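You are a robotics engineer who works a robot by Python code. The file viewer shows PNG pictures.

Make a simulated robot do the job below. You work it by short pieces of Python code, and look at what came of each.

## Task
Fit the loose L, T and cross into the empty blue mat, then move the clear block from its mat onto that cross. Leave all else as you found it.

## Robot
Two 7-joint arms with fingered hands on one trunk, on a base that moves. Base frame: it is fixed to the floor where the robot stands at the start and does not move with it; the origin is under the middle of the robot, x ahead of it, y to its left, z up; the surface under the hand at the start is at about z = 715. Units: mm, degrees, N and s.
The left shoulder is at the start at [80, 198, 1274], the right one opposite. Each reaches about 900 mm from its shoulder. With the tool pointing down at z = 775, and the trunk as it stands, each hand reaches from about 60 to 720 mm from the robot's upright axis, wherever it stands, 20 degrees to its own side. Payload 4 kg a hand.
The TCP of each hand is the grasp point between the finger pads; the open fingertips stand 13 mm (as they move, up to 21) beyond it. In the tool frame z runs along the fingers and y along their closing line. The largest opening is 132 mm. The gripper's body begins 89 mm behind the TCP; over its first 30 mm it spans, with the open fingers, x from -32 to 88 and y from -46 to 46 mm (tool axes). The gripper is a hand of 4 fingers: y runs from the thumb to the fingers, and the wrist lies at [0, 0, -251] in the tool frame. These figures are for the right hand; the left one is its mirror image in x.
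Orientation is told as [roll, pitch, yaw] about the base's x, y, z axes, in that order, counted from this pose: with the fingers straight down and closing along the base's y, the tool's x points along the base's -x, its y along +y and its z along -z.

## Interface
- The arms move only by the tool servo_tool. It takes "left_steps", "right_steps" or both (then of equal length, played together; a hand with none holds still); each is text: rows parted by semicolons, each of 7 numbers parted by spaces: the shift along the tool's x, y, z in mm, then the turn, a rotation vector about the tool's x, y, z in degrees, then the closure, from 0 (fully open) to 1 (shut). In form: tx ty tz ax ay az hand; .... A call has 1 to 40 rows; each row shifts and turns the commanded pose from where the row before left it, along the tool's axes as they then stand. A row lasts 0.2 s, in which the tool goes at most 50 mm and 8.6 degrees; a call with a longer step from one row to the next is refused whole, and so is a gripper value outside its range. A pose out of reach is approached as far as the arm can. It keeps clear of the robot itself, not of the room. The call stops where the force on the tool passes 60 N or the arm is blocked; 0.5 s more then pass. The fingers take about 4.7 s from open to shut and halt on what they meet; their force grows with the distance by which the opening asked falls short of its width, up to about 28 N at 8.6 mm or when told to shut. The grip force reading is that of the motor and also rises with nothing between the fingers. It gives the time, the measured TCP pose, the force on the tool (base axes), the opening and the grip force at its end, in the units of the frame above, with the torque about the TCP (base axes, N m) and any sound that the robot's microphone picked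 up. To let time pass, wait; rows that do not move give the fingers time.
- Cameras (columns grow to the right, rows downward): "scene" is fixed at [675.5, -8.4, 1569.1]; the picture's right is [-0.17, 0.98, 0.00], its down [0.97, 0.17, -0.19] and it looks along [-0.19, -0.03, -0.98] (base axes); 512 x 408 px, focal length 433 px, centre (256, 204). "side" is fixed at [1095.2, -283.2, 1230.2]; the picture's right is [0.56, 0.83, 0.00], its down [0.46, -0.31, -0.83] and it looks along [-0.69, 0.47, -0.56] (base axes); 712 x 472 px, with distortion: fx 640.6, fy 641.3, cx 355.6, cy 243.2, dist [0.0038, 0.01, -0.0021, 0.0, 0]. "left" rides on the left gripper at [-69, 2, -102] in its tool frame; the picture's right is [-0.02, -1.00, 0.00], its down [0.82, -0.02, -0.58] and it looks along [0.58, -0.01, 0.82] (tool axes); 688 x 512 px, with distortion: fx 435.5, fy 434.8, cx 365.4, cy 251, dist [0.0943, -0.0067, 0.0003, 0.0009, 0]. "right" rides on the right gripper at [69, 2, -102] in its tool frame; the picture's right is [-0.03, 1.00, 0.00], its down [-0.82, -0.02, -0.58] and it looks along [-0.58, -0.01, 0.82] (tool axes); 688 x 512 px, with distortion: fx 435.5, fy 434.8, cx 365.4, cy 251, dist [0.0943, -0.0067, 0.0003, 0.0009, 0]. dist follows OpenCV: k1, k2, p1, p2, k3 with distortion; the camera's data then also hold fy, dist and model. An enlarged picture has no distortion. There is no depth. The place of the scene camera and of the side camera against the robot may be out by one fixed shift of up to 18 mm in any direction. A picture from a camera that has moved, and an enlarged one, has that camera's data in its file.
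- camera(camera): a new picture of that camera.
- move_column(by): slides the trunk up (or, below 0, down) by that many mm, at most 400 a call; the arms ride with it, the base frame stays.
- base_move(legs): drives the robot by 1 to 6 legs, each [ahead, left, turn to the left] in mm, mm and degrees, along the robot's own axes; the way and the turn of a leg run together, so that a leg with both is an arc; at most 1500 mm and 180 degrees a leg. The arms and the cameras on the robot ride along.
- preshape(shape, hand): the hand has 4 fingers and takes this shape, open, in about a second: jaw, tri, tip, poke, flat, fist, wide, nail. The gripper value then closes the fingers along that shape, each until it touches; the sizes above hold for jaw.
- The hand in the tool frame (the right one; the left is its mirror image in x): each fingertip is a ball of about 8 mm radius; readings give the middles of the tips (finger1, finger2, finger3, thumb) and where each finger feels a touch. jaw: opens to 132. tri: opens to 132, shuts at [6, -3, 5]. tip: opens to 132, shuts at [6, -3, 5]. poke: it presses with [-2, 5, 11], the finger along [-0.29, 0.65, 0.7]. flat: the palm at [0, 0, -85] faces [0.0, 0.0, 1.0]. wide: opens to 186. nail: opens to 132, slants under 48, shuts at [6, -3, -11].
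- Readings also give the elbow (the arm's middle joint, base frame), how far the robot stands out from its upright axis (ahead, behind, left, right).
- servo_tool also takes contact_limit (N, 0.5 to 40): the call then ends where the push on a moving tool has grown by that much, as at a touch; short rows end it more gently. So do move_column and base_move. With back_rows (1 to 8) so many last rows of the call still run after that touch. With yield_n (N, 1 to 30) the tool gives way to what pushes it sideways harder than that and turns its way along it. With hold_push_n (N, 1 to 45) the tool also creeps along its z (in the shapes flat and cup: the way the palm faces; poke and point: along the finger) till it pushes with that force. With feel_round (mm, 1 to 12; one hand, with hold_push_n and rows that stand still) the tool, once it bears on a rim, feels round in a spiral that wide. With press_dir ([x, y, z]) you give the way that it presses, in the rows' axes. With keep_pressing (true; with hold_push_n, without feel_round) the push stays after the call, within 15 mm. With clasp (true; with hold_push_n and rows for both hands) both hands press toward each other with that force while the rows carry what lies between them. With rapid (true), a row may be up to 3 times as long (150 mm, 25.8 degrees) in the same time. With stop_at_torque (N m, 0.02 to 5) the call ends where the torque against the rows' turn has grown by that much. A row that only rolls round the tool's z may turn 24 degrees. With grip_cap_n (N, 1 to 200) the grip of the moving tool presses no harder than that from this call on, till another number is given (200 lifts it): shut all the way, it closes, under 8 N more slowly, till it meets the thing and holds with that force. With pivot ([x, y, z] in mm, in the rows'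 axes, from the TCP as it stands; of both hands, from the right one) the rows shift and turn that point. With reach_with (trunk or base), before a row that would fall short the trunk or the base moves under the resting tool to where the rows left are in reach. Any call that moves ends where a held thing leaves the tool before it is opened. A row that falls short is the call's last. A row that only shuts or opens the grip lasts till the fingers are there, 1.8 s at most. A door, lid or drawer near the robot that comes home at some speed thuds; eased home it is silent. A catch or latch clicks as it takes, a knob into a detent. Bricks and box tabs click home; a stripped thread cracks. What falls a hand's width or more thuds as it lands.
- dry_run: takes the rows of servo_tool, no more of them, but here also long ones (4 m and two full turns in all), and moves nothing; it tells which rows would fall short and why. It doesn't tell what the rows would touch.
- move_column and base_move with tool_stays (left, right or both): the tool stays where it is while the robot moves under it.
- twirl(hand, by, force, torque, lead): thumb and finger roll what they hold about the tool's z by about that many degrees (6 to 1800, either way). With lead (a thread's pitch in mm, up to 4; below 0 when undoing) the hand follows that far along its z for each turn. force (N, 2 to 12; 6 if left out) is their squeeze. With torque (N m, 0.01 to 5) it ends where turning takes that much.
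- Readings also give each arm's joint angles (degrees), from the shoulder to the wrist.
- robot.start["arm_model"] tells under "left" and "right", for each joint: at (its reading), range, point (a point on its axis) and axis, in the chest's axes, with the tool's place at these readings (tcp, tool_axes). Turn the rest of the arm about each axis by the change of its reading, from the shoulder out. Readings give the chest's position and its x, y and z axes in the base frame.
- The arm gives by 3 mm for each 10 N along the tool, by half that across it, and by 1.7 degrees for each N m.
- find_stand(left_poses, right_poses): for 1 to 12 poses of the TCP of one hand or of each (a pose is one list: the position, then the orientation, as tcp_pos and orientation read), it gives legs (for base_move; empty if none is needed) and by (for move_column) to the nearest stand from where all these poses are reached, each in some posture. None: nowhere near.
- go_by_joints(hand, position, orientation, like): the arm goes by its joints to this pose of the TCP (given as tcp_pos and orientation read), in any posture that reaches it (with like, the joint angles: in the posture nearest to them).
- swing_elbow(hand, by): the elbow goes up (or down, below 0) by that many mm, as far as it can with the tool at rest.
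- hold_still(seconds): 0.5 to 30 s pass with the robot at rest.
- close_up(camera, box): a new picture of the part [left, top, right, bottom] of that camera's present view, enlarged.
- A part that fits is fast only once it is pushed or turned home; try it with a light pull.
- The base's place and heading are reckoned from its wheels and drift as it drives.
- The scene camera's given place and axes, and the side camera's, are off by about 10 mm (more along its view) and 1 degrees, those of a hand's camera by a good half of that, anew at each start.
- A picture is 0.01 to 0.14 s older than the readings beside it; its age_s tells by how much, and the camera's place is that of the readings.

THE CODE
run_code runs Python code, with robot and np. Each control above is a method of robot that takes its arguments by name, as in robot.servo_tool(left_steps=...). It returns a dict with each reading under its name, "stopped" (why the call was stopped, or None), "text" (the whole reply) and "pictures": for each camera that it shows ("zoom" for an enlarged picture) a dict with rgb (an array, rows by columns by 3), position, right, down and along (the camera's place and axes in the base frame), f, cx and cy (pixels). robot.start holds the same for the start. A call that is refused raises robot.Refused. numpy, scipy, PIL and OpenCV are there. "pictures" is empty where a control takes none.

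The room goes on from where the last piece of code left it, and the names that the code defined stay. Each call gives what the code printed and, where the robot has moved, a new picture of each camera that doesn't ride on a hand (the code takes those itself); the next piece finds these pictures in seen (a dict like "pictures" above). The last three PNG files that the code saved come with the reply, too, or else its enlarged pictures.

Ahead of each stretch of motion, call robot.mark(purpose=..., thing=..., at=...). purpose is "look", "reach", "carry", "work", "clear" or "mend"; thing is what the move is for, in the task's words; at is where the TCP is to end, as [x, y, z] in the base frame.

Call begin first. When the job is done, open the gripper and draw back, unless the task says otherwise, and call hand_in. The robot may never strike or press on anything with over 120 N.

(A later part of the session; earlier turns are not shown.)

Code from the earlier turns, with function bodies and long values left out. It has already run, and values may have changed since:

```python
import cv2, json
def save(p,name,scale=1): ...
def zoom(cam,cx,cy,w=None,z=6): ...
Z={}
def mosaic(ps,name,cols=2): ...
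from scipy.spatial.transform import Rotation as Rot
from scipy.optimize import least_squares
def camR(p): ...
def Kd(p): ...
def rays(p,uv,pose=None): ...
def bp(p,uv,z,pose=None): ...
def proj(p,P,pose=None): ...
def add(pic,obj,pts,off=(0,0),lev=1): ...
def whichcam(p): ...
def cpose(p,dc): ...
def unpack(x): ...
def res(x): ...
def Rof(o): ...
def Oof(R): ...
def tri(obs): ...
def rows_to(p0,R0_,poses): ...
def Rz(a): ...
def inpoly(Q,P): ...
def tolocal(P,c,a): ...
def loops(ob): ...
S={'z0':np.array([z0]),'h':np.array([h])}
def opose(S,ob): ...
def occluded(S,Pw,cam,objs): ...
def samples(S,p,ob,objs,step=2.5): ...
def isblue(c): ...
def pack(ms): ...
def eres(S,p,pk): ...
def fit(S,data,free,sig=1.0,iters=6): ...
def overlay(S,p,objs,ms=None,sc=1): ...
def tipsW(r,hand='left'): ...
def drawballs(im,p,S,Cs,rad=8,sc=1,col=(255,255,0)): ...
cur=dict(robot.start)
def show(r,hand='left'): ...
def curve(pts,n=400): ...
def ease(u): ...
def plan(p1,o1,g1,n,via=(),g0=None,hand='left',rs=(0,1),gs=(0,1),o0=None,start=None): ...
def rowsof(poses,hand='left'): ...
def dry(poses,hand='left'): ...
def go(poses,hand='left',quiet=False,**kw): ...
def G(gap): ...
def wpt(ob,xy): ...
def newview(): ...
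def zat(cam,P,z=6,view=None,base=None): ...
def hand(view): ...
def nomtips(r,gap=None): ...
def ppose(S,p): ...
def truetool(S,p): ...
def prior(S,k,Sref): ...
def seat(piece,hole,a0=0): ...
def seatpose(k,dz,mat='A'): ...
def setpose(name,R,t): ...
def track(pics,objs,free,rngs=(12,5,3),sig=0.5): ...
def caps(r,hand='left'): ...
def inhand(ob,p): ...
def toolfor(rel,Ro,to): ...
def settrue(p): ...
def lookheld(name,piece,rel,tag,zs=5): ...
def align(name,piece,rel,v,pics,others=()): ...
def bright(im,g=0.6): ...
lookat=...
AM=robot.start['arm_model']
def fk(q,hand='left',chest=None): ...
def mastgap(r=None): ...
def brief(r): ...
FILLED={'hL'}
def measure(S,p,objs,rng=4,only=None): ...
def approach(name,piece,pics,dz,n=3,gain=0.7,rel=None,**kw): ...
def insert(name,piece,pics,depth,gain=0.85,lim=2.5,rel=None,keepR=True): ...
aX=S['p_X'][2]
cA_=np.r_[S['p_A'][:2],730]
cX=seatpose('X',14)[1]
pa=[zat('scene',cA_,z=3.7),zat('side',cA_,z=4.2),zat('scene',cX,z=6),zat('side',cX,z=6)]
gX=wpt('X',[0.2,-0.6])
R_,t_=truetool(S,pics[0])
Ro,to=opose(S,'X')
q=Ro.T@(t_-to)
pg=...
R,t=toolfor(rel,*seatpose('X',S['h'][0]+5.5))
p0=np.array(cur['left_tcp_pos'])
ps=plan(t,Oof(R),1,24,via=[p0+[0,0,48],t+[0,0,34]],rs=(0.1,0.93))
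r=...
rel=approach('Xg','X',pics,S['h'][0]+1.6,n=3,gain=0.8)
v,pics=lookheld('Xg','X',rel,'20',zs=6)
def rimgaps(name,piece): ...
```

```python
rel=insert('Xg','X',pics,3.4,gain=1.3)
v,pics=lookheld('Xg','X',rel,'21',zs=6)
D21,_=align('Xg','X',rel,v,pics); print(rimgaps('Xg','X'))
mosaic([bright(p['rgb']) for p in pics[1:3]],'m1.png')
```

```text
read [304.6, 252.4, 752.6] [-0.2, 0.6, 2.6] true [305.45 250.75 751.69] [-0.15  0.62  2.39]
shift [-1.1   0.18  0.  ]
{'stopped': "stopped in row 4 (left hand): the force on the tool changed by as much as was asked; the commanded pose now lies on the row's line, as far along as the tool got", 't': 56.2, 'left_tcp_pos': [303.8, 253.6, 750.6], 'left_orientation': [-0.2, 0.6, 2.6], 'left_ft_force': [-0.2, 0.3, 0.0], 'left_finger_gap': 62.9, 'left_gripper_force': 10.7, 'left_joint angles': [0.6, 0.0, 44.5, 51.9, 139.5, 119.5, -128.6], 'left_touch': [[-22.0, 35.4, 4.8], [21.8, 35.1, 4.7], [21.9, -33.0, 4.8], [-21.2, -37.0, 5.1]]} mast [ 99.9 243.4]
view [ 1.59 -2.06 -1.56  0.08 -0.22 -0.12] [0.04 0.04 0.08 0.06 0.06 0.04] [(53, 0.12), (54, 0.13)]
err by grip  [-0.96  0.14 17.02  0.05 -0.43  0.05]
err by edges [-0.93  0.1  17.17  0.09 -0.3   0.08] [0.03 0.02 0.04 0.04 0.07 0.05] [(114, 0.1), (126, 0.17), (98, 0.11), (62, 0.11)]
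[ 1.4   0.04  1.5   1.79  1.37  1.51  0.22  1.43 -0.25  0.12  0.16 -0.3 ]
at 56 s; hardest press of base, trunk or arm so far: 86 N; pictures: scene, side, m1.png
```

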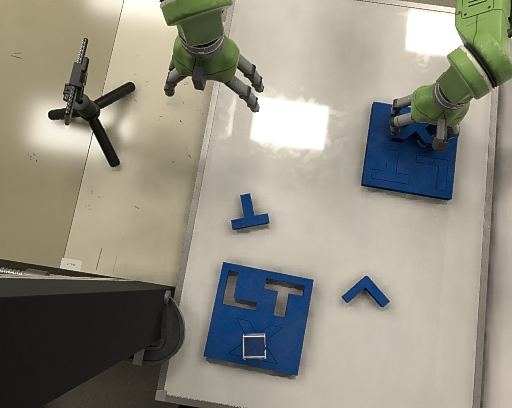

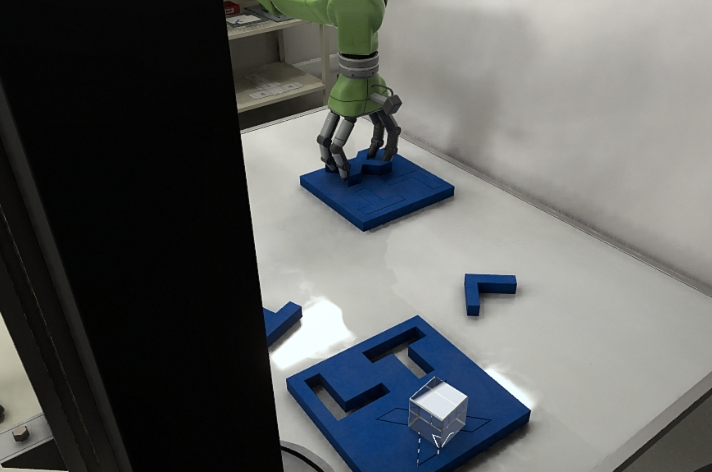

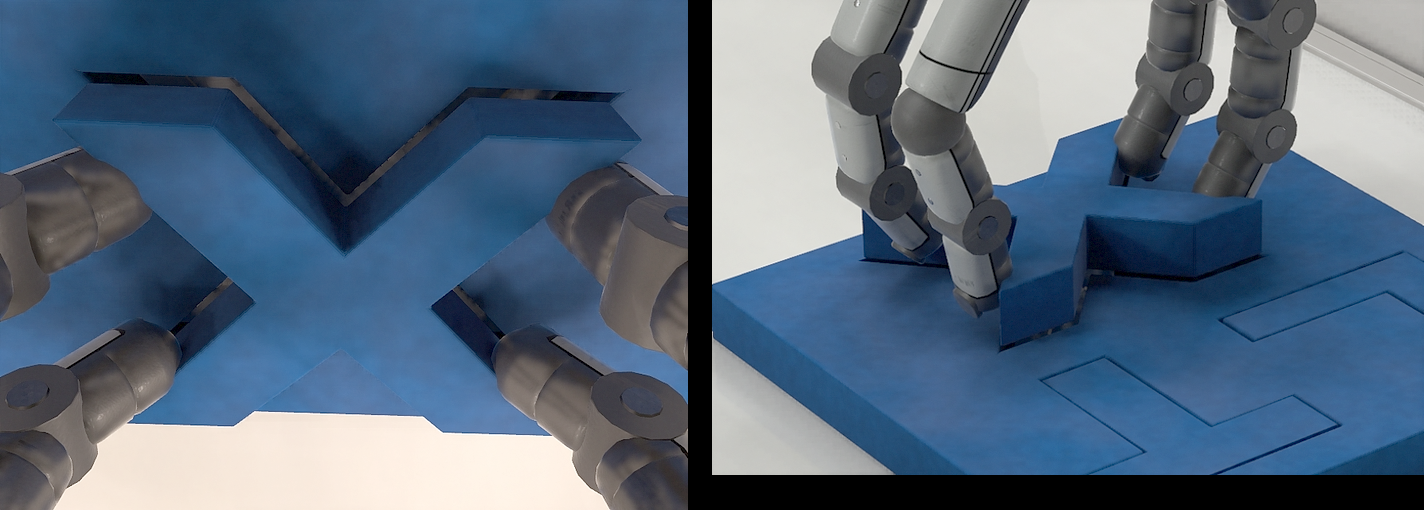

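```python
rel=inhand('Xg',pics[0]); settrue(pics[0]); p0=np.array(cur['left_tcp_pos']); R=Rof(np.array(cur['left_orientation']))
ps=[(p0+d,R,1) for d in np.array([[0.75,-0.05,0.1],[0.75,-0.05,-0.3],[0.75,-0.05,-1.4],[0.75,-0.05,-2.6],[0.75,-0.05,-3.8]])]
r=go(ps,quiet=True,contact_limit=2.5); brief(r)
v,pics=lookheld('Xg','X',rel,'22',zs=6)
D22,_=align('Xg','X',rel,v,pics); print(rimgaps('Xg','X'))
mosaic([bright(p['rgb']) for p in pics[1:3]],'m1.png')
```

```text
read [303.8, 253.6, 750.6] [-0.2, 0.6, 2.6] true [303.63 251.   750.43] [-0.06  0.58  2.42]
{'stopped': None, 't': 57.7, 'left_tcp_pos': [303.0, 253.5, 746.7], 'left_orientation': [-0.2, 0.6, 2.6], 'left_ft_force': [-0.3, 0.3, -0.3], 'left_finger_gap': 62.9, 'left_gripper_force': 10.9, 'left_joint angles': [0.6, 0.4, 43.7, 51.7, 140.1, 118.5, -128.0], 'left_touch': [[-21.6, 36.1, 5.0], [21.9, 36.1, 4.4], [22.0, -33.0, 4.7], [-21.1, -37.1, 4.4]]} mast [101.1 243.9]
view [ 1.87 -1.38 -0.93  0.05 -0.07 -0.13] [0.04 0.04 0.09 0.06 0.06 0.04] [(55, 0.14), (56, 0.13)]
err by grip  [-0.21 -0.16 12.95  0.06 -0.43  0.1 ]
err by edges [-0.31 -0.15 12.88  0.06 -0.45  0.08] [0.05 0.03 0.06 0.06 0.09 0.05] [(103, 0.12), (114, 0.25), (77, 0.12), (45, 0.12)]
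[1.18 0.66 0.87 1.17 1.15 0.89 0.43 0.81 0.37 0.74 0.41 0.32]
at 58 s; hardest press of base, trunk or arm so far: 86 N; pictures: scene, side, m1.png
```

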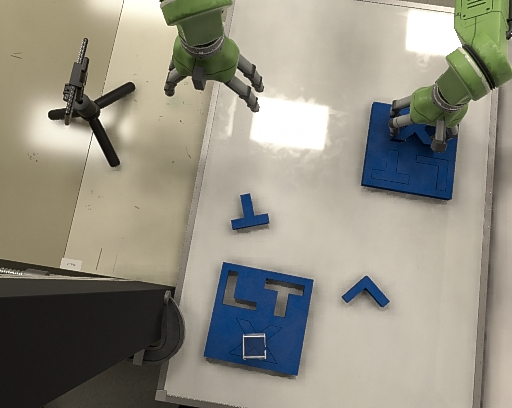

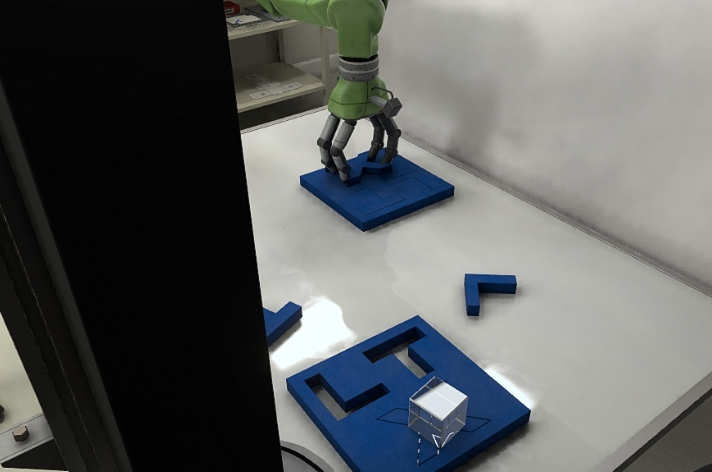

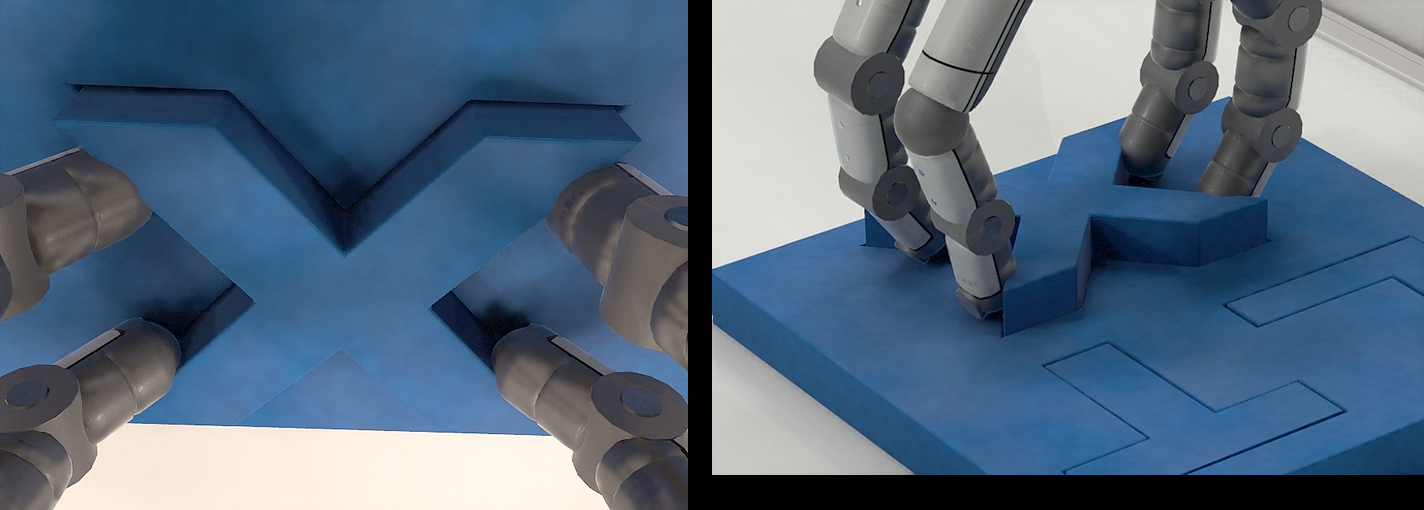

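```python
settrue(pics[0]); p0=np.array(cur['left_tcp_pos']); o0=np.array(cur['left_orientation'])
robot.mark(purpose='clear',thing='loose cross',at=[float(x) for x in p0])
r=robot.servo_tool(left_steps='0 0 0 0 0 0 %.3f'%G(78)); cur.update(r); brief(r); print(r['text'])
v=newview(); h=hand(v); c=seatpose('X',14)[1]
pics=[h,zat('left',c,z=1.3,view=v,base=h),zat('side',c,z=6),zat('scene',c,z=6)]
mosaic([bright(p['rgb']) for p in pics],'m1.png')
```

```text
read [303.0, 253.5, 746.7] [-0.2, 0.6, 2.6] true [304.31 250.75 746.21] [-0.09  0.45  2.44]
{'stopped': None, 't': 59.0, 'left_tcp_pos': [303.0, 253.6, 746.8], 'left_orientation': [-0.2, 0.6, 2.6], 'left_ft_force': [-0.1, 0.4, 0.2], 'left_finger_gap': 79.3, 'left_gripper_force': 0.1, 'left_joint angles': [0.6, 0.4, 43.7, 51.7, 140.0, 118.5, -128.0], 'left_touch': None} mast [101.1 243.9]
t: 59.0
left_tcp_pos: [303.0, 253.6, 746.8]
left_orientation: [-0.2, 0.6, 2.6]
left_ft_force: [-0.1, 0.4, 0.2]
left_mean force: [-0.01, -0.32, 0.3]
left_wrist_torque: [-0.01, -0.03, 0.02]
left_finger_gap: 79.3
left_gripper_force: 0.1
left_shape: jaw
left_fingertips: [[-18.0, 48.0, 4.8], [18.0, 46.6, 4.5], [18.3, -47.5, 5.3], [-19.0, -47.2, 5.0]]
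left_joint angles: [0.6, 0.4, 43.7, 51.7, 140.0, 118.5, -128.0]
left_elbow: [-3.2, 250.6, 1005.2]
right_tcp_pos: [364.9, -135.3, 892.5]
right_orientation: [0.0, 0.0, -0.2]
right_ft_force: [0.0, 0.2, -0.2]
right_mean force: [0.09, 0.11, -0.03]
right_wrist_torque: [0.0, 0.02, 0.02]
right_finger_gap: 131.8
right_gripper_force: 0.1
right_shape: jaw
right_fingertips: [[18.2, 74.1, 5.6], [-17.7, 73.2, 5.5], [-18.2, -73.7, 4.1], [17.2, -74.0, 5.5]]
right_joint angles: [-1.2, 17.5, 44.3, 51.1, 119.6, 148.3, 30.8]
right_elbow: [67.0, -139.4, 1059.3]
left joints allow a turn about the tool's z of: [50.0, -300.0]
trunk travel left (down, up): [-678.0, 162.0]
robot x, y, heading: [-225.3, 51.8, 0.0]
stands out: [654.0, 275.0, 276.0, 275.0]
chest position: [-224.0, 50.7, 1267.9]
chest axes: [[1.0, -0.0008, -0.0028], [0.0008, 1.0, 0.0], [0.0028, 0.0, 1.0]]
hardest press of base, trunk or arm so far: 86 N
stops so far: 1
at 59 s; hardest press of base, trunk or arm so far: 86 N; pictures: scene, side, m1.png
```

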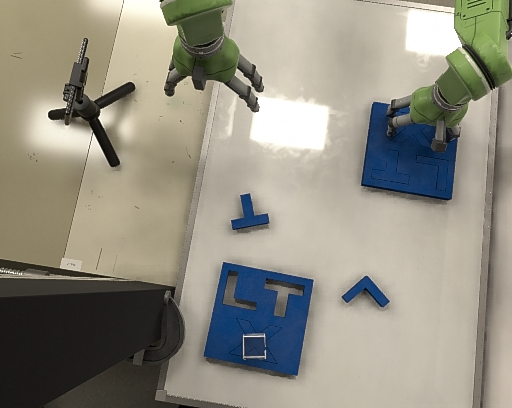

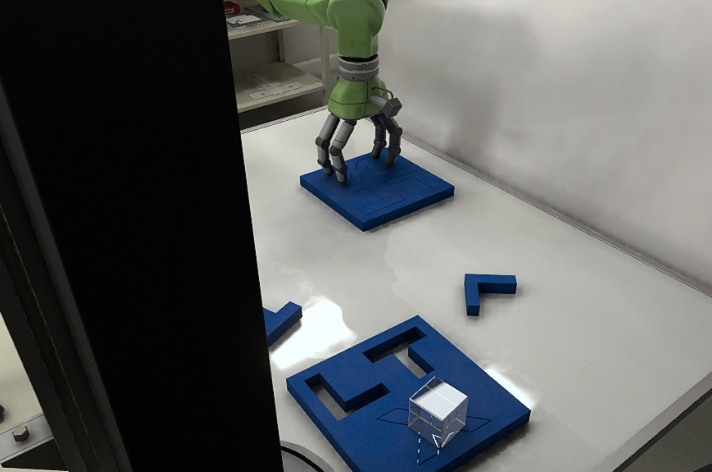

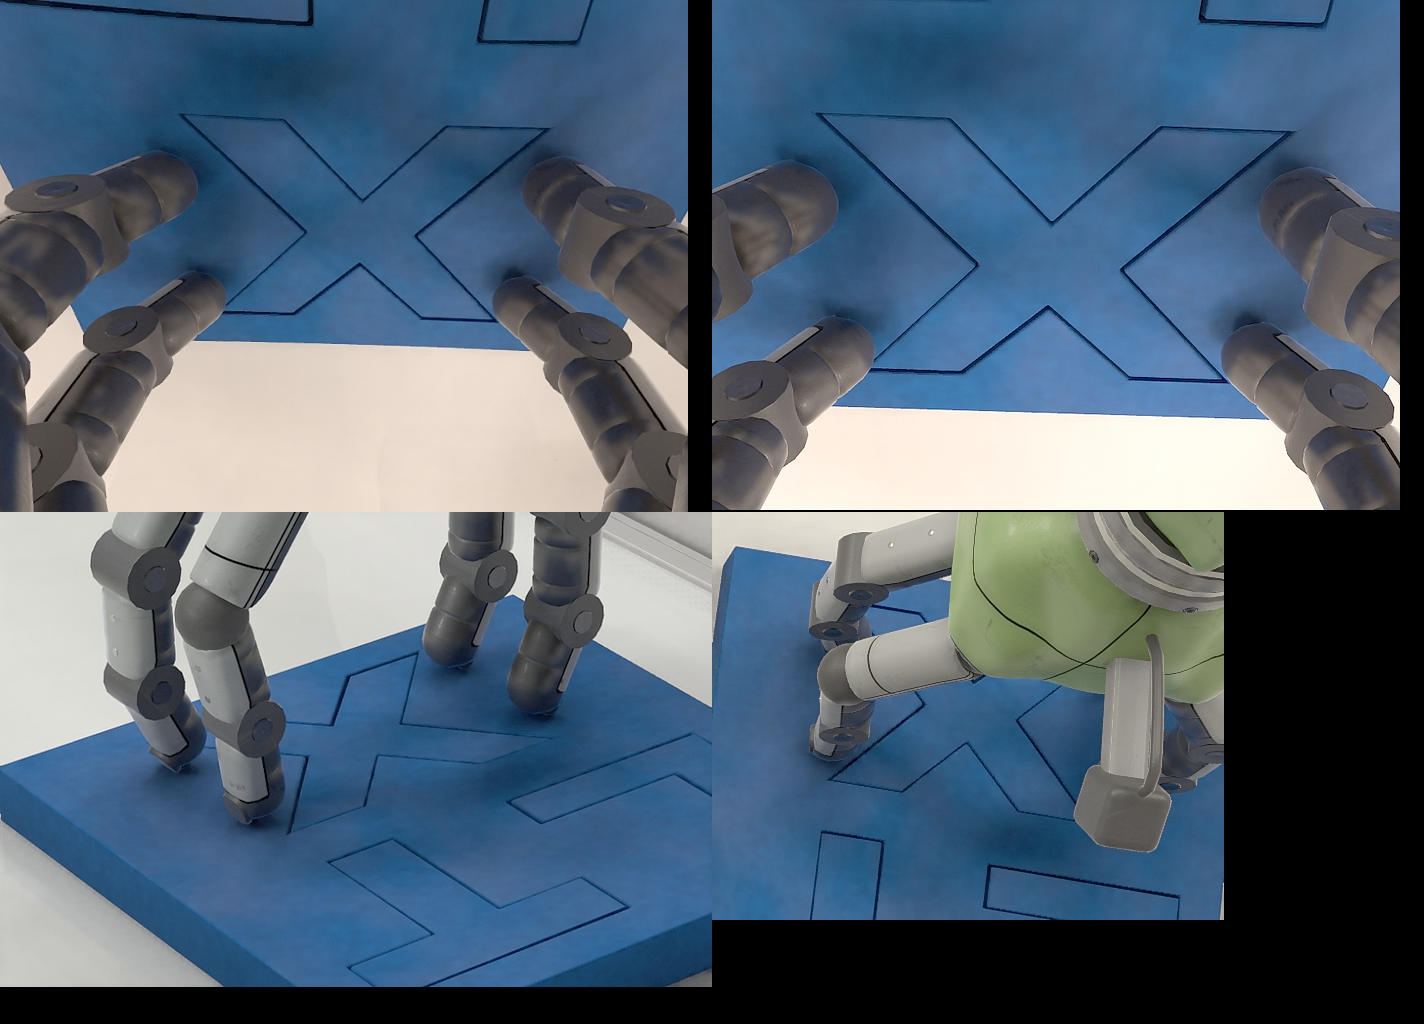

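```python
FILLED.add('hX')
def tri(obs):
    A=np.zeros((3,3)); b=np.zeros(3)
    for p,uv in obs:
        t,D=rays(p,[uv],ppose(S,p)); d=D[0]/np.linalg.norm(D[0]); M=np.eye(3)-np.outer(d,d); A+=M; b+=M@t
    return np.linalg.solve(A,b)
CT=np.array([tri([(Z['blk'],a),(Z['sblk'],b)]) for a,b in [((708-512,581-408),(932-712,153)),((830-512,579-408),(1054-712,45)),((833-512,711-408),(1213-712,144)),((709-512,713-408),(1092-712,260))]])
E=np.roll(CT,-1,0)-CT; print(CT,CT.mean(0),np.degrees(np.arctan2(E[:,1],E[:,0])))
BC=CT.mean(0)[:2]; aB=11.6
LIM=np.array(AM['left']['range'])
def ikstep(q,R,t,chest,hand='left'):
    def f(x):
        R_,t_,_=fk(x,hand,chest); return np.r_[t_-t,5*Rot.from_matrix(R_@R.T).as_rotvec(degrees=True),0.05*(x-q)]
    s=least_squares(f,np.clip(q,LIM[:,0]+.01,LIM[:,1]-.01),bounds=(LIM[:,0],LIM[:,1])); return s.x,np.linalg.norm(s.fun[:6])
def sim(q,poses,chest,every=4):
    for i,(t,R,g) in enumerate(poses):
        q,e=ikstep(q,R,t,chest)
        if i%every==every-1 or i==len(poses)-1: print(i,np.round(t),np.round(q),'err %.1f'%e,'mast',mastgap({'left_joint angles':q}),'wrist',np.round(fk(q,chest=chest)[2][5]),'elbow z %.0f'%fk(q,chest=chest)[2][3][2])
    return q
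q0=np.array(cur['left_joint angles'])
for th,dz,by in ((40,-120,0),(40,-120,50),(45,-110,0)):
    print('---',th,dz,by); ch=[2,by,1268+dz]
    s0={'left_tcp_pos':[560,170+by,800],'left_orientation':[0,0,2]}
    q,e=ikstep(q0,Rof([0,0,2]),np.array(s0['left_tcp_pos']),ch); print(np.round(q),e)
    ps=plan([BC[0]-3,BC[1]-0.6,760],[0,-th,aB],0.5,16,start=s0); q=sim(q,ps,ch)
    s1={'left_tcp_pos':ps[-1][0],'left_orientation':[0,-th,aB]}
    ps=plan([303,249,760],[0,-th,91],0.5,24,start=s1,via=[ps[-1][0]+[0,0,60],[480,240,820],[303,249,810]],rs=(0.25,0.95)); q=sim(q,ps,ch,3)
```

```text
[[769.58 -11.22 772.82]
 [761.95  25.08 773.29]
 [799.09  32.86 773.69]
 [806.8   -3.64 773.38]] [784.35  10.77 773.3 ] [ 101.88   11.83  -78.07 -168.5 ]
--- 40 -120 0
[  -3.    3.   72.   35.  123.  145. -142.] 0.05776418930140233
3 [595. 145. 794.] [  -6.    8.   63.   41.  129.  135. -131.] err 0.0 mast [115.6 285. ] wrist [ 567.  143. 1044.] elbow z 961
7 [671.  90. 780.] [ -13.   18.   46.   45.  138.  111. -107.] err 0.0 mast [136.9 299.5] wrist [ 585.   80. 1016.] elbow z 948
11 [747.  35. 766.] [-19.  32.  29.  40. 139.  84. -83.] err 0.0 mast [166.3 321.2] wrist [609.  11. 975.] elbow z 956
15 [781.  10. 760.] [-22.  43.  17.  33. 136.  71. -70.] err 0.0 mast [186.5 338.2] wrist [623. -22. 953.] elbow z 973
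2 [774.  16. 783.] [-22.  38.  23.  37. 135.  77. -75.] err 0.0 mast [177. 330.] wrist [616. -17. 976.] elbow z 968
5 [725.  53. 811.] [-20.  20.  39.  52. 133.  90. -86.] err 0.0 mast [134.9 287. ] wrist [ 567.   20. 1003.] elbow z 932
8 [649. 111. 820.] [-18.  -0.  50.  68. 126. 102. -90.] err 0.0 mast [ 83.9 226.3] wrist [ 496.   60. 1012.] elbow z 900
11 [560. 175. 820.] [-18. -18.  58.  81. 111. 115. -85.] err 0.0 mast [ 47.8 164.1] wrist [ 427.   83. 1012.] elbow z 884
14 [463. 227. 818.] [-20. -33.  65.  89.  92. 132. -79.] err 0.0 mast [ 44.8 108.8] wrist [ 372.   94. 1010.] elbow z 885
17 [370. 246. 813.] [-24. -50.  77.  89.  71. 153. -75.] err 0.0 mast [52.3 67.3] wrist [ 328.   89. 1005.] elbow z 907
20 [310. 249. 784.] [-26. -62.  84.  85.  64. 164. -66.] err 0.0 mast [57.7 57.2] wrist [306.  87. 977.] elbow z 927
23 [303. 249. 760.] [-26. -59.  78.  85.  66. 163. -61.] err 0.0 mast [56.9 56.9] wrist [306.  88. 953.] elbow z 915
--- 40 -120 50
[  -3.    3.   72.   35.  123.  145. -142.] 0.05776418930140233
3 [595. 187. 794.] [  -7.    8.   63.   41.  128.  135. -130.] err 0.0 mast [115.6 284.7] wrist [ 567.  186. 1044.] elbow z 961
7 [671. 115. 780.] [ -16.   20.   45.   44.  137.  110. -104.] err 0.0 mast [139.3 300.2] wrist [ 585.  105. 1016.] elbow z 951
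11 [747.  43. 766.] [-23.  38.  24.  36. 137.  83. -78.] err 0.0 mast [174.  325.7] wrist [609.  19. 975.] elbow z 969
15 [781.  10. 760.] [-26.  55.   7.  25. 134.  67. -61.] err 0.0 mast [200.5 348.3] wrist [623. -22. 953.] elbow z 1004
2 [774.  16. 783.] [-26.  47.  16.  31. 133.  74. -67.] err 0.0 mast [188.3 337.1] wrist [616. -17. 976.] elbow z 990
5 [725.  53. 811.] [-25.  25.  34.  49. 130.  90. -81.] err 0.0 mast [143.9 291.6] wrist [ 567.   20. 1003.] elbow z 942
8 [649. 111. 820.] [-24.   4.  47.  65. 122. 104. -85.] err 0.0 mast [ 92.5 231.4] wrist [ 496.   60. 1012.] elbow z 905
11 [560. 175. 820.] [-25. -13.  56.  78. 105. 119. -82.] err 0.0 mast [ 59.5 170.9] wrist [ 427.   83. 1012.] elbow z 887
14 [463. 227. 818.] [-28. -30.  67.  83.  84. 139. -78.] err 0.0 mast [ 59.7 117.7] wrist [ 372.   94. 1010.] elbow z 889
17 [370. 246. 813.] [-33. -51.  86.  77.  63. 163. -75.] err 0.0 mast [67.3 79.2] wrist [ 328.   89. 1005.] elbow z 925
20 [310. 249. 784.] [-35. -65.  95.  71.  68. 164. -55.] err 10.6 mast [77.1 70.4] wrist [302.  94. 972.] elbow z 950
23 [303. 249. 760.] [-35. -64.  95.  66.  70. 164. -49.] err 1.9 mast [77.7 71.4] wrist [305.  89. 952.] elbow z 949
--- 45 -110 0
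[  -3.    3.   70.   37.  123.  143. -141.] 0.053641561239633886
3 [595. 145. 794.] [  -6.    7.   61.   44.  130.  133. -129.] err 0.0 mast [112.9 281.1] wrist [ 564.  143. 1043.] elbow z 962
7 [671.  90. 780.] [ -14.   15.   46.   49.  138.  107. -105.] err 0.0 mast [129.5 289.1] wrist [ 575.   79. 1012.] elbow z 945
11 [747.  35. 766.] [-20.  28.  29.  43. 138.  79. -80.] err 0.0 mast [156.5 307.1] wrist [595.   8. 964.] elbow z 949
15 [781.  10. 760.] [-23.  39.  17.  36. 133.  66. -65.] err 0.0 mast [176.9 324. ] wrist [607. -26. 938.] elbow z 964
2 [774.  16. 783.] [-23.  34.  23.  40. 133.  71. -70.] err 0.0 mast [167.1 315.3] wrist [600. -20. 961.] elbow z 959
5 [725.  53. 811.] [-21.  16.  37.  55. 132.  83. -81.] err 0.0 mast [124.9 270.6] wrist [551.  17. 989.] elbow z 925
8 [649. 111. 820.] [-20.  -3.  47.  72. 125.  95. -84.] err 0.0 mast [ 76.8 208.6] wrist [481.  55. 997.] elbow z 895
11 [560. 175. 820.] [-20. -19.  54.  84. 110. 108. -79.] err 0.0 mast [ 48.6 147.5] wrist [414.  74. 997.] elbow z 882
14 [463. 227. 818.] [-23. -33.  60.  91.  90. 127. -73.] err 0.0 mast [50.4 98. ] wrist [362.  81. 996.] elbow z 884
17 [370. 246. 813.] [-27. -48.  72.  88.  68. 152. -72.] err 0.0 mast [58.2 67.5] wrist [324.  74. 991.] elbow z 907
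20 [310. 249. 784.] [-29. -61.  83.  79.  61. 164. -63.] err 0.0 mast [63.9 62.4] wrist [305.  71. 962.] elbow z 934
23 [303. 249. 760.] [-29. -58.  78.  79.  63. 163. -58.] err 0.0 mast [62.8 62.2] wrist [306.  71. 938.] elbow z 924
at 59 s; hardest press of base, trunk or arm so far: 86 N; pictures: none, as the robot has not moved
```

```python
TH=40; oB=[0,-TH,aB]; RB=Rof(oB); gB=np.r_[BC,757.0]-RB@[0,0.6,5]; hov=gB-60*RB[:,2]; print(gB,hov)
LEG=np.array([222,-72.]); DZ=-105
cur['left_tcp_pos']=p0+[0,0,0.1]; cur['left_orientation']=o0
t1=hov-np.r_[LEG,DZ]; print(t1)
ps=plan(t1,oB,G(66),16,via=[p0+[0,0,70]],g0=G(78),gs=(0.3,0.45),rs=(0.15,1))
sim(np.array(cur['left_joint angles']),ps,cur['chest position'],2)
if dry(ps):
    robot.mark(purpose='reach',thing='clear block',at=[float(x) for x in gB])
    r=go(ps,quiet=True); brief(r); print(r['left_elbow'],r['right_tcp_pos'],r['chest position'])
```

```text
[781.32   9.53 760.83] [743.55   1.78 806.79]
[521.55  73.78 911.79]
1 [306. 249. 760.] [   0.    0.   45.   52.  139.  121. -129.] err 0.0 mast [100.  245.3] wrist [ 308.  250. 1012.] elbow z 1008
3 [324. 235. 791.] [  -2.    2.   48.   51.  137.  124. -129.] err 0.0 mast [103.7 255.2] wrist [ 319.  235. 1042.] elbow z 1019
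5 [358. 207. 822.] [  -5.    6.   47.   52.  137.  122. -123.] err 0.0 mast [110.5 265.3] wrist [ 329.  206. 1072.] elbow z 1028
7 [400. 173. 851.] [ -10.   10.   44.   53.  138.  115. -113.] err 0.0 mast [120.  275.3] wrist [ 338.  167. 1094.] elbow z 1035
9 [444. 137. 875.] [ -14.   16.   40.   53.  138.  105. -102.] err 0.0 mast [131.2 285.3] wrist [ 346.  123. 1106.] elbow z 1042
11 [483. 105. 894.] [-18.  22.  34.  51. 137.  95. -92.] err 0.0 mast [143.1 294.9] wrist [ 353.   83. 1108.] elbow z 1050
13 [511.  82. 907.] [-21.  27.  30.  48. 135.  87. -83.] err 0.0 mast [153.1 303. ] wrist [ 360.   53. 1106.] elbow z 1058
15 [522.  74. 912.] [-22.  30.  28.  47. 133.  84. -80.] err 0.0 mast [157.4 306.5] wrist [ 363.   41. 1104.] elbow z 1062
DRY every row is in reach
{'stopped': None, 't': 62.7, 'left_tcp_pos': [521.3, 76.8, 912.5], 'left_orientation': [0.7, -39.6, 11.1], 'left_ft_force': [-0.7, -0.2, 0.2], 'left_finger_gap': 65.3, 'left_gripper_force': 0.0, 'left_joint angles': [-22.0, 29.9, 27.7, 47.4, 133.1, 85.0, -80.5], 'left_touch': None} mast [158.1 307.5]
[82.8, 157.0, 1059.8] [364.9, -135.8, 892.4] [-223.5, 50.4, 1269.0]
at 63 s; hardest press of base, trunk or arm so far: 86 N; pictures: scene, side
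```

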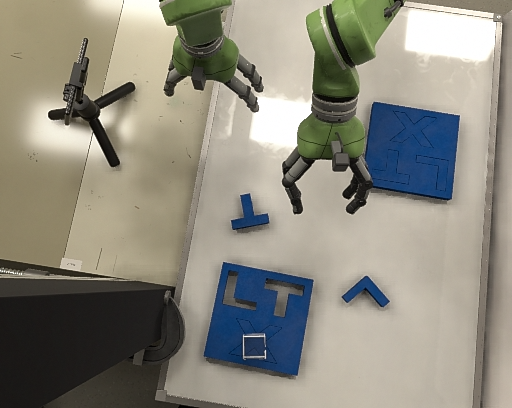

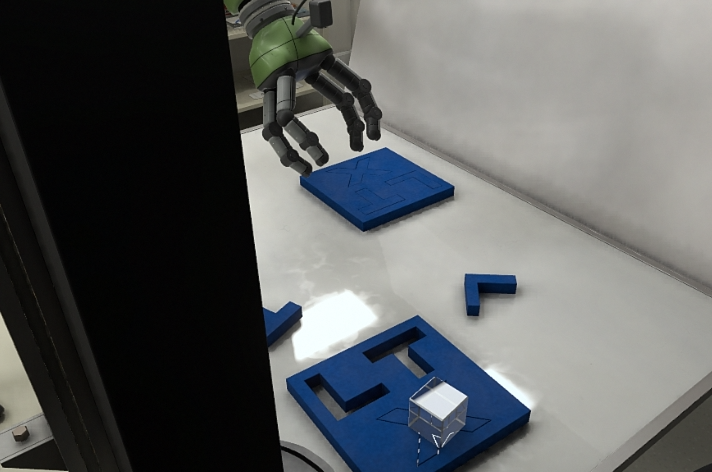

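```python
r=robot.base_move(legs=[[float(LEG[0]),float(LEG[1]),0]],tool_stays='right'); cur.update(r); brief(r); print(r['robot x, y, heading'],r['right_tcp_pos'],r['right_joint angles'])
if r['stopped'] is None and 'leant' not in r['text'] and np.linalg.norm(np.array(r['left_tcp_pos'])[:2]-hov[:2])<15:
    r=robot.move_column(by=DZ); cur.update(r); brief(r); print(r['right_tcp_pos'],r['right_joint angles'],r['chest position'])
def cube(c,a,z0=None):
    z0=S['z0'][0]+S['h'][0] if z0 is None else z0
    return np.array([[x,y,z] for z in (0,40) for x,y in((-20,-20),(-20,20),(20,20),(20,-20))])@Rz(a).T+[c[0],c[1],z0]
def drawcube(im,p,V):
    for i,j in [(k,(k+1)%4) for k in range(4)]+[(4+k,4+(k+1)%4) for k in range(4)]+[(k,k+4) for k in range(4)]:
        for u in proj(p,V[i]+(V[j]-V[i])*np.linspace(0,1,14)[:,None],ppose(S,p)):
            if np.abs(u).max()<5000: cv2.circle(im,tuple(int(x) for x in (u-0.5)*16),12,(0,255,0),-1,cv2.LINE_AA,4)
    return im
def lookB(mat='B',c=None,rngs=(16,8,3)):
    c=np.r_[BC,753] if c is None else c
    v=newview(); h=hand(v); ps=[h,zat('left',c,z=1.5,view=v,base=h),zat('side',c,z=4),zat('scene',c,z=5)]
    for rng in rngs:
        D=[(p,pack(measure(S,p,[mat],rng))) for p in ps[:2]]; sd,rr=fit(S,D,['v_'+v],sig=0.5)
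    print(S['v_'+v],sd['v_'+v],rr); return v,ps
v,pics=lookB()
mosaic([drawballs(drawcube(overlay(S,p,['B']),p,cube(BC,aB)),p,S,tipsW(cur)+S['v_'+v][:3]) for p in pics],'m1.png')
```

```text
{'stopped': None, 't': 67.8, 'left_tcp_pos': [747.0, 2.7, 910.7], 'left_orientation': [0.7, -39.6, 11.2], 'left_ft_force': [1.0, 1.1, -0.2], 'left_finger_gap': 65.3, 'left_gripper_force': 0.0, 'left_joint angles': [-22.0, 30.1, 27.4, 47.2, 133.2, 84.8, -80.4], 'left_touch': None} mast [158.5 307.9]
[-3.3, -24.4, -0.0] [368.4, -138.4, 894.2] [-16.0, -42.9, 79.7, 81.6, 104.7, 165.0, 30.8]
{'stopped': None, 't': 69.6, 'left_tcp_pos': [745.5, 2.7, 807.6], 'left_orientation': [0.7, -39.7, 11.2], 'left_ft_force': [0.2, 0.6, -1.1], 'left_finger_gap': 65.3, 'left_gripper_force': 0.0, 'left_joint angles': [-22.0, 30.4, 26.5, 47.7, 133.2, 84.7, -80.3], 'left_touch': None} mast [159.2 308. ]
[367.4, -138.4, 788.2] [-15.9, -42.3, 78.7, 81.9, 104.7, 165.1, 30.6] [-1.4, -24.1, 1165.7]
[ 4.26 -2.31 -0.04 -0.16  0.02 -0.25] [0.14 0.19 0.06 0.09 0.08 0.04] [(123, 0.1), (39, 0.08)]
at 70 s; hardest press of base, trunk or arm so far: 86 N; pictures: scene, side, m1.png
```

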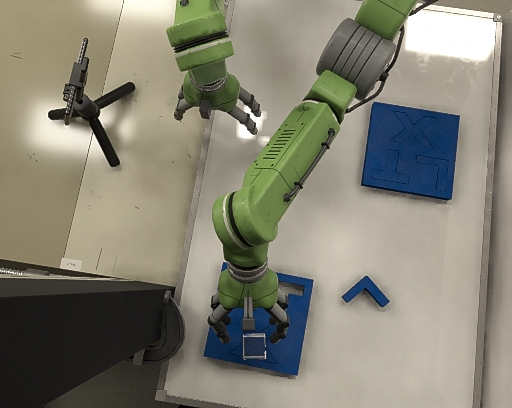

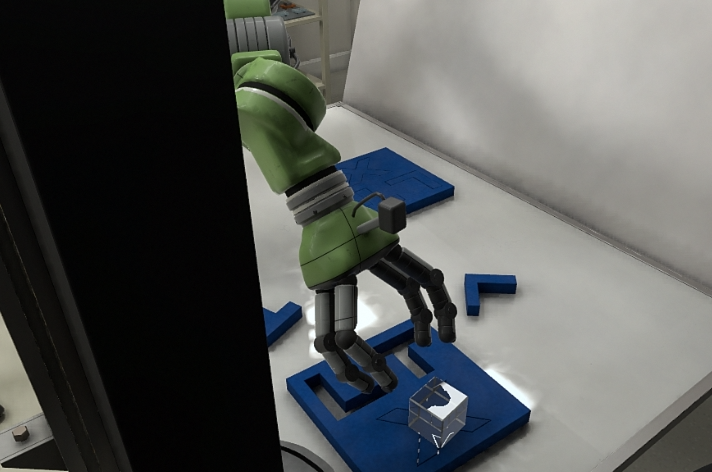

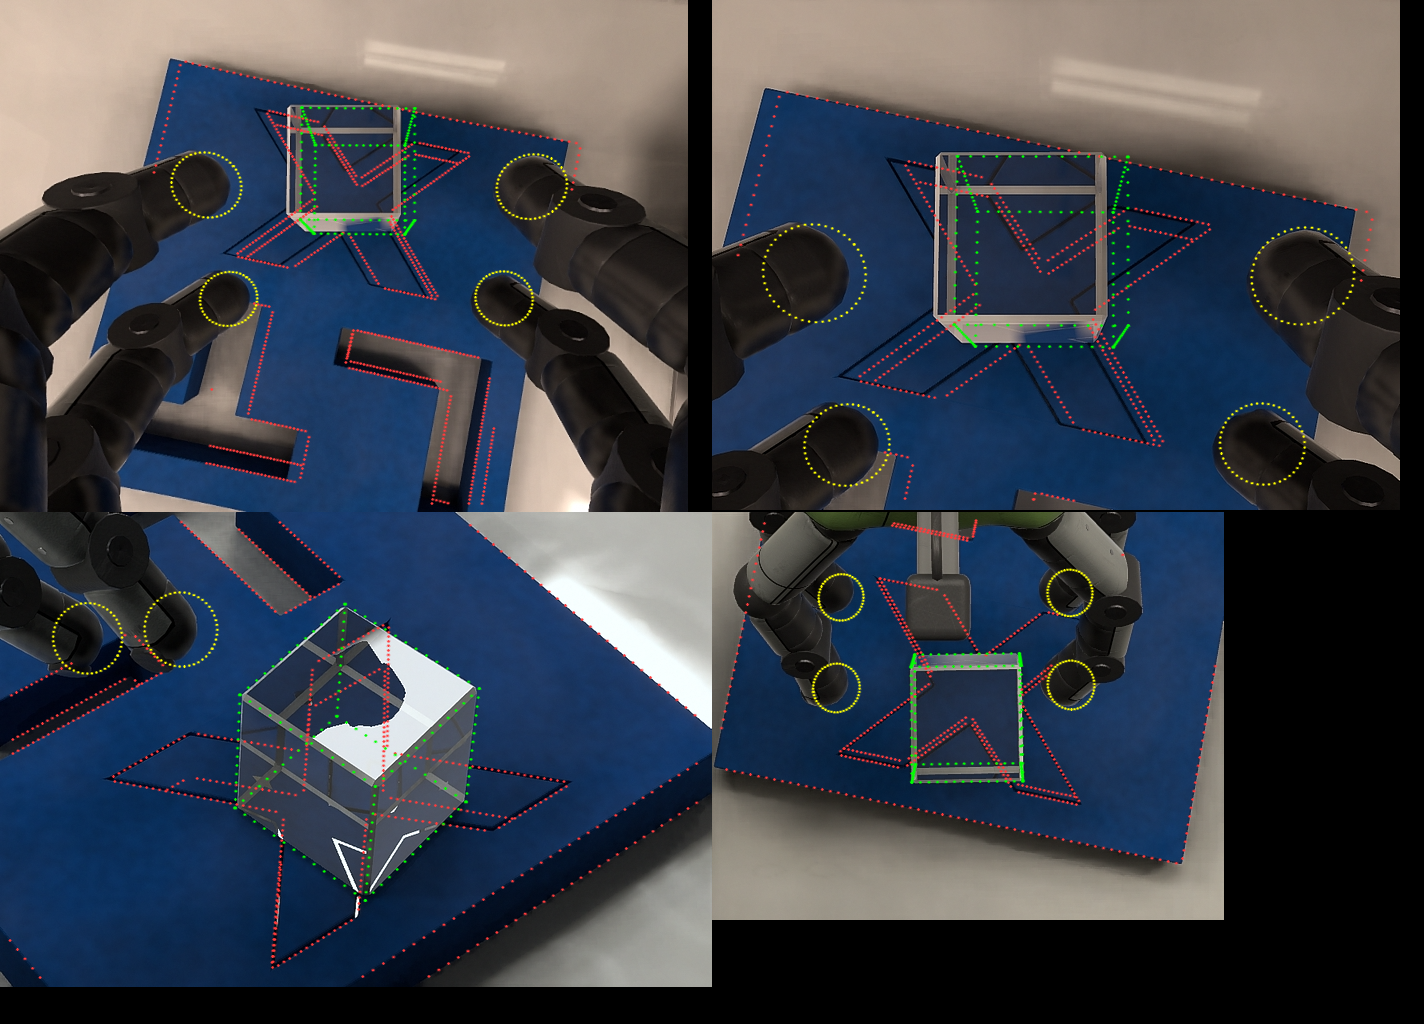

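```python
_prior=prior
def prior(S,k,Sref):
    if k[:2]=='v_': v=S[k]; return np.r_[v[:2]/8,v[2]/1.5,v[3:]/0.4]
    return _prior(S,k,Sref)
DRIFT=np.array([5,-7.,0])
def refit(v,ps,mat,rngs=(14,8,4,3)):
    S['v_'+v][:]=0; S['v_'+v][:3]=DRIFT
    for rng in rngs:
        D=[(p,pack(measure(S,p,[mat],rng))) for p in ps[:2]]; sd,rr=fit(S,D,['v_'+v],sig=0.5)
    print(S['v_'+v],sd['v_'+v],rr)
refit(v,pics,'B'); settrue(pics[0])
mosaic([drawballs(drawcube(overlay(S,p,['B']),p,cube(BC,aB)),p,S,tipsW(cur)) for p in pics],'m1.png')
```

```text
[ 4.09 -7.71 -0.08 -0.03 -0.08 -0.21] [0.08 0.08 0.05 0.04 0.05 0.02] [(185, 0.1), (59, 0.08)]
read [745.5, 2.7, 807.6] [0.7, -39.7, 11.2] true [749.8   -4.72 807.77] [  0.53 -39.8   10.93]
at 70 s; hardest press of base, trunk or arm so far: 86 N; pictures: m1.png
```

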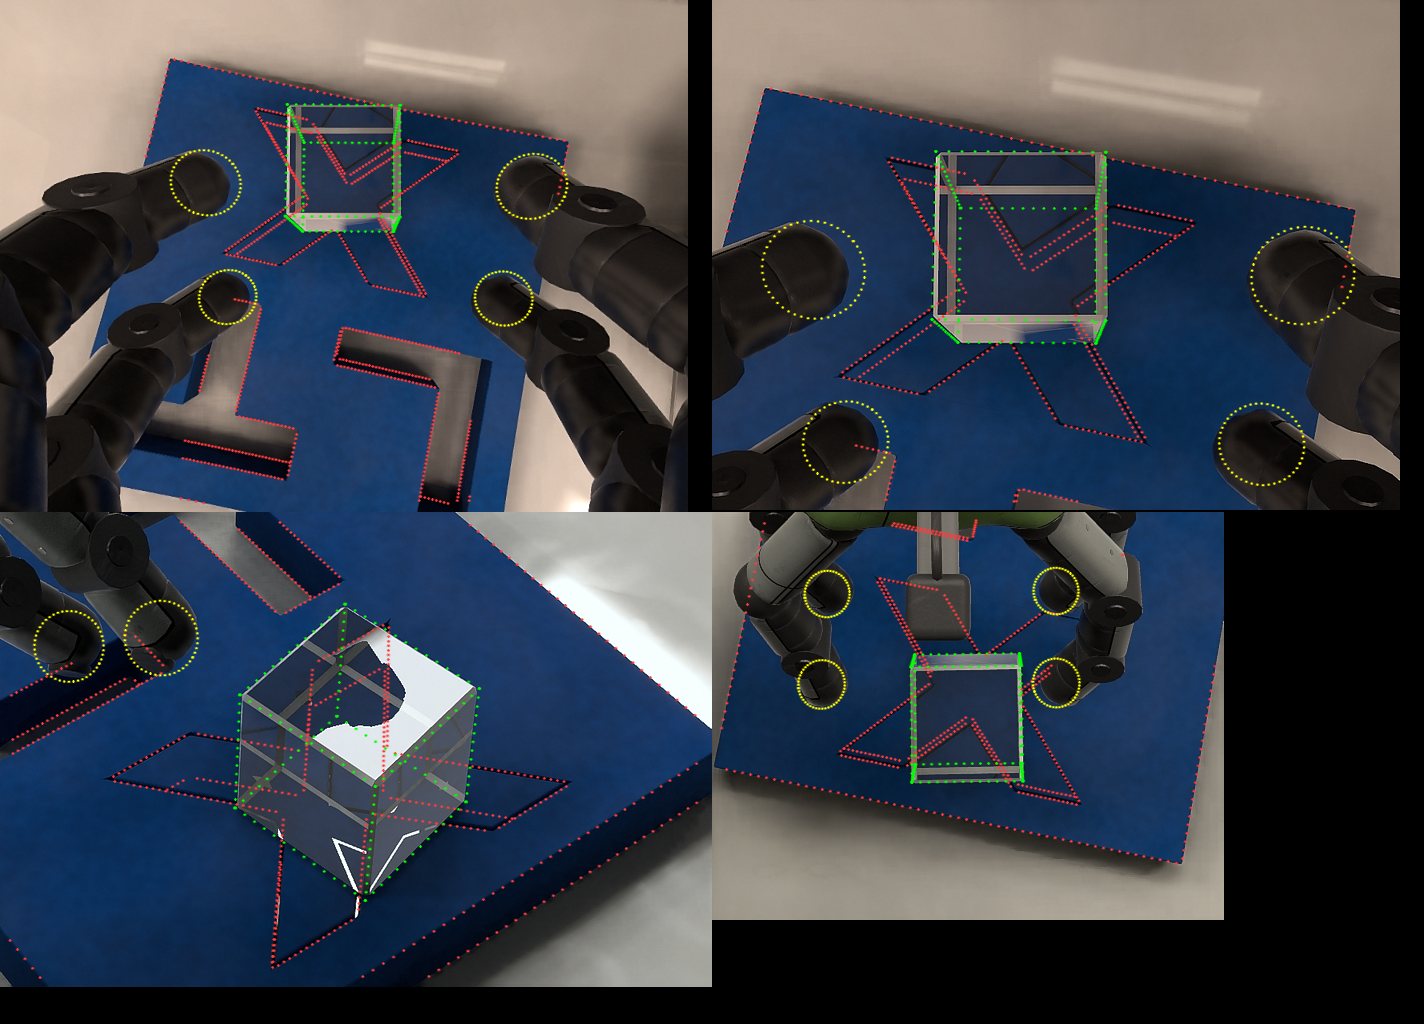

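```python
DRIFT=S['v_'+v][:3].copy()
ps=plan(gB,oB,G(54),7,via=[gB-35*RB[:,2]],g0=G(66),gs=(0.55,1))
if dry(ps):
    robot.mark(purpose='reach',thing='clear block',at=[float(x) for x in gB-DRIFT])
    r=go(ps,quiet=True); brief(r)
    def lookB(mat='B',c=None):
        c=np.r_[BC,753] if c is None else c
        v=newview(); S['v_'+v][:3]=DRIFT; cur_=cur['left_tcp_pos']; cur['left_tcp_pos']=np.array(cur_)+DRIFT
        h=hand(v); ps=[h,zat('left',c,z=1.5,view=v,base=h),zat('side',c,z=4),zat('scene',c,z=5)]; cur['left_tcp_pos']=cur_
        refit(v,ps,mat); return v,ps
    v,pics=lookB(); settrue(pics[0])
    print('tips on block',(nomtips(cur)-np.r_[BC,732.9])@Rz(aB))
    mosaic([drawballs(drawcube(bright(p['rgb'],0.7),p,cube(BC,aB)),p,S,tipsW(cur)) for p in pics],'m1.png')
```

```text
DRY every row is in reach
{'stopped': None, 't': 71.5, 'left_tcp_pos': [777.8, 17.0, 761.1], 'left_orientation': [0.1, -40.1, 11.6], 'left_ft_force': [0.3, 0.2, 0.3], 'left_finger_gap': 53.2, 'left_gripper_force': 0.1, 'left_joint angles': [-19.4, 40.0, 15.5, 38.2, 137.9, 70.3, -72.9], 'left_touch': None} mast [184.1 333.9]
[ 4.67 -7.34  0.12 -0.08 -0.11 -0.33] [0.09 0.07 0.05 0.06 0.11 0.02] [(72, 0.07), (23, 0.1)]
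read [777.8, 17.0, 761.1] [0.1, -40.1, 11.6] true [782.34   9.9  760.63] [ -0.06 -40.11  11.42]
tips on block [[ 14.98  34.09  35.48]
 [-12.55  34.18  12.28]
 [-12.82 -35.02  12.34]
 [ 14.71 -35.11  35.53]]
at 72 s; hardest press of base, trunk or arm so far: 86 N; pictures: scene, side, m1.png
```

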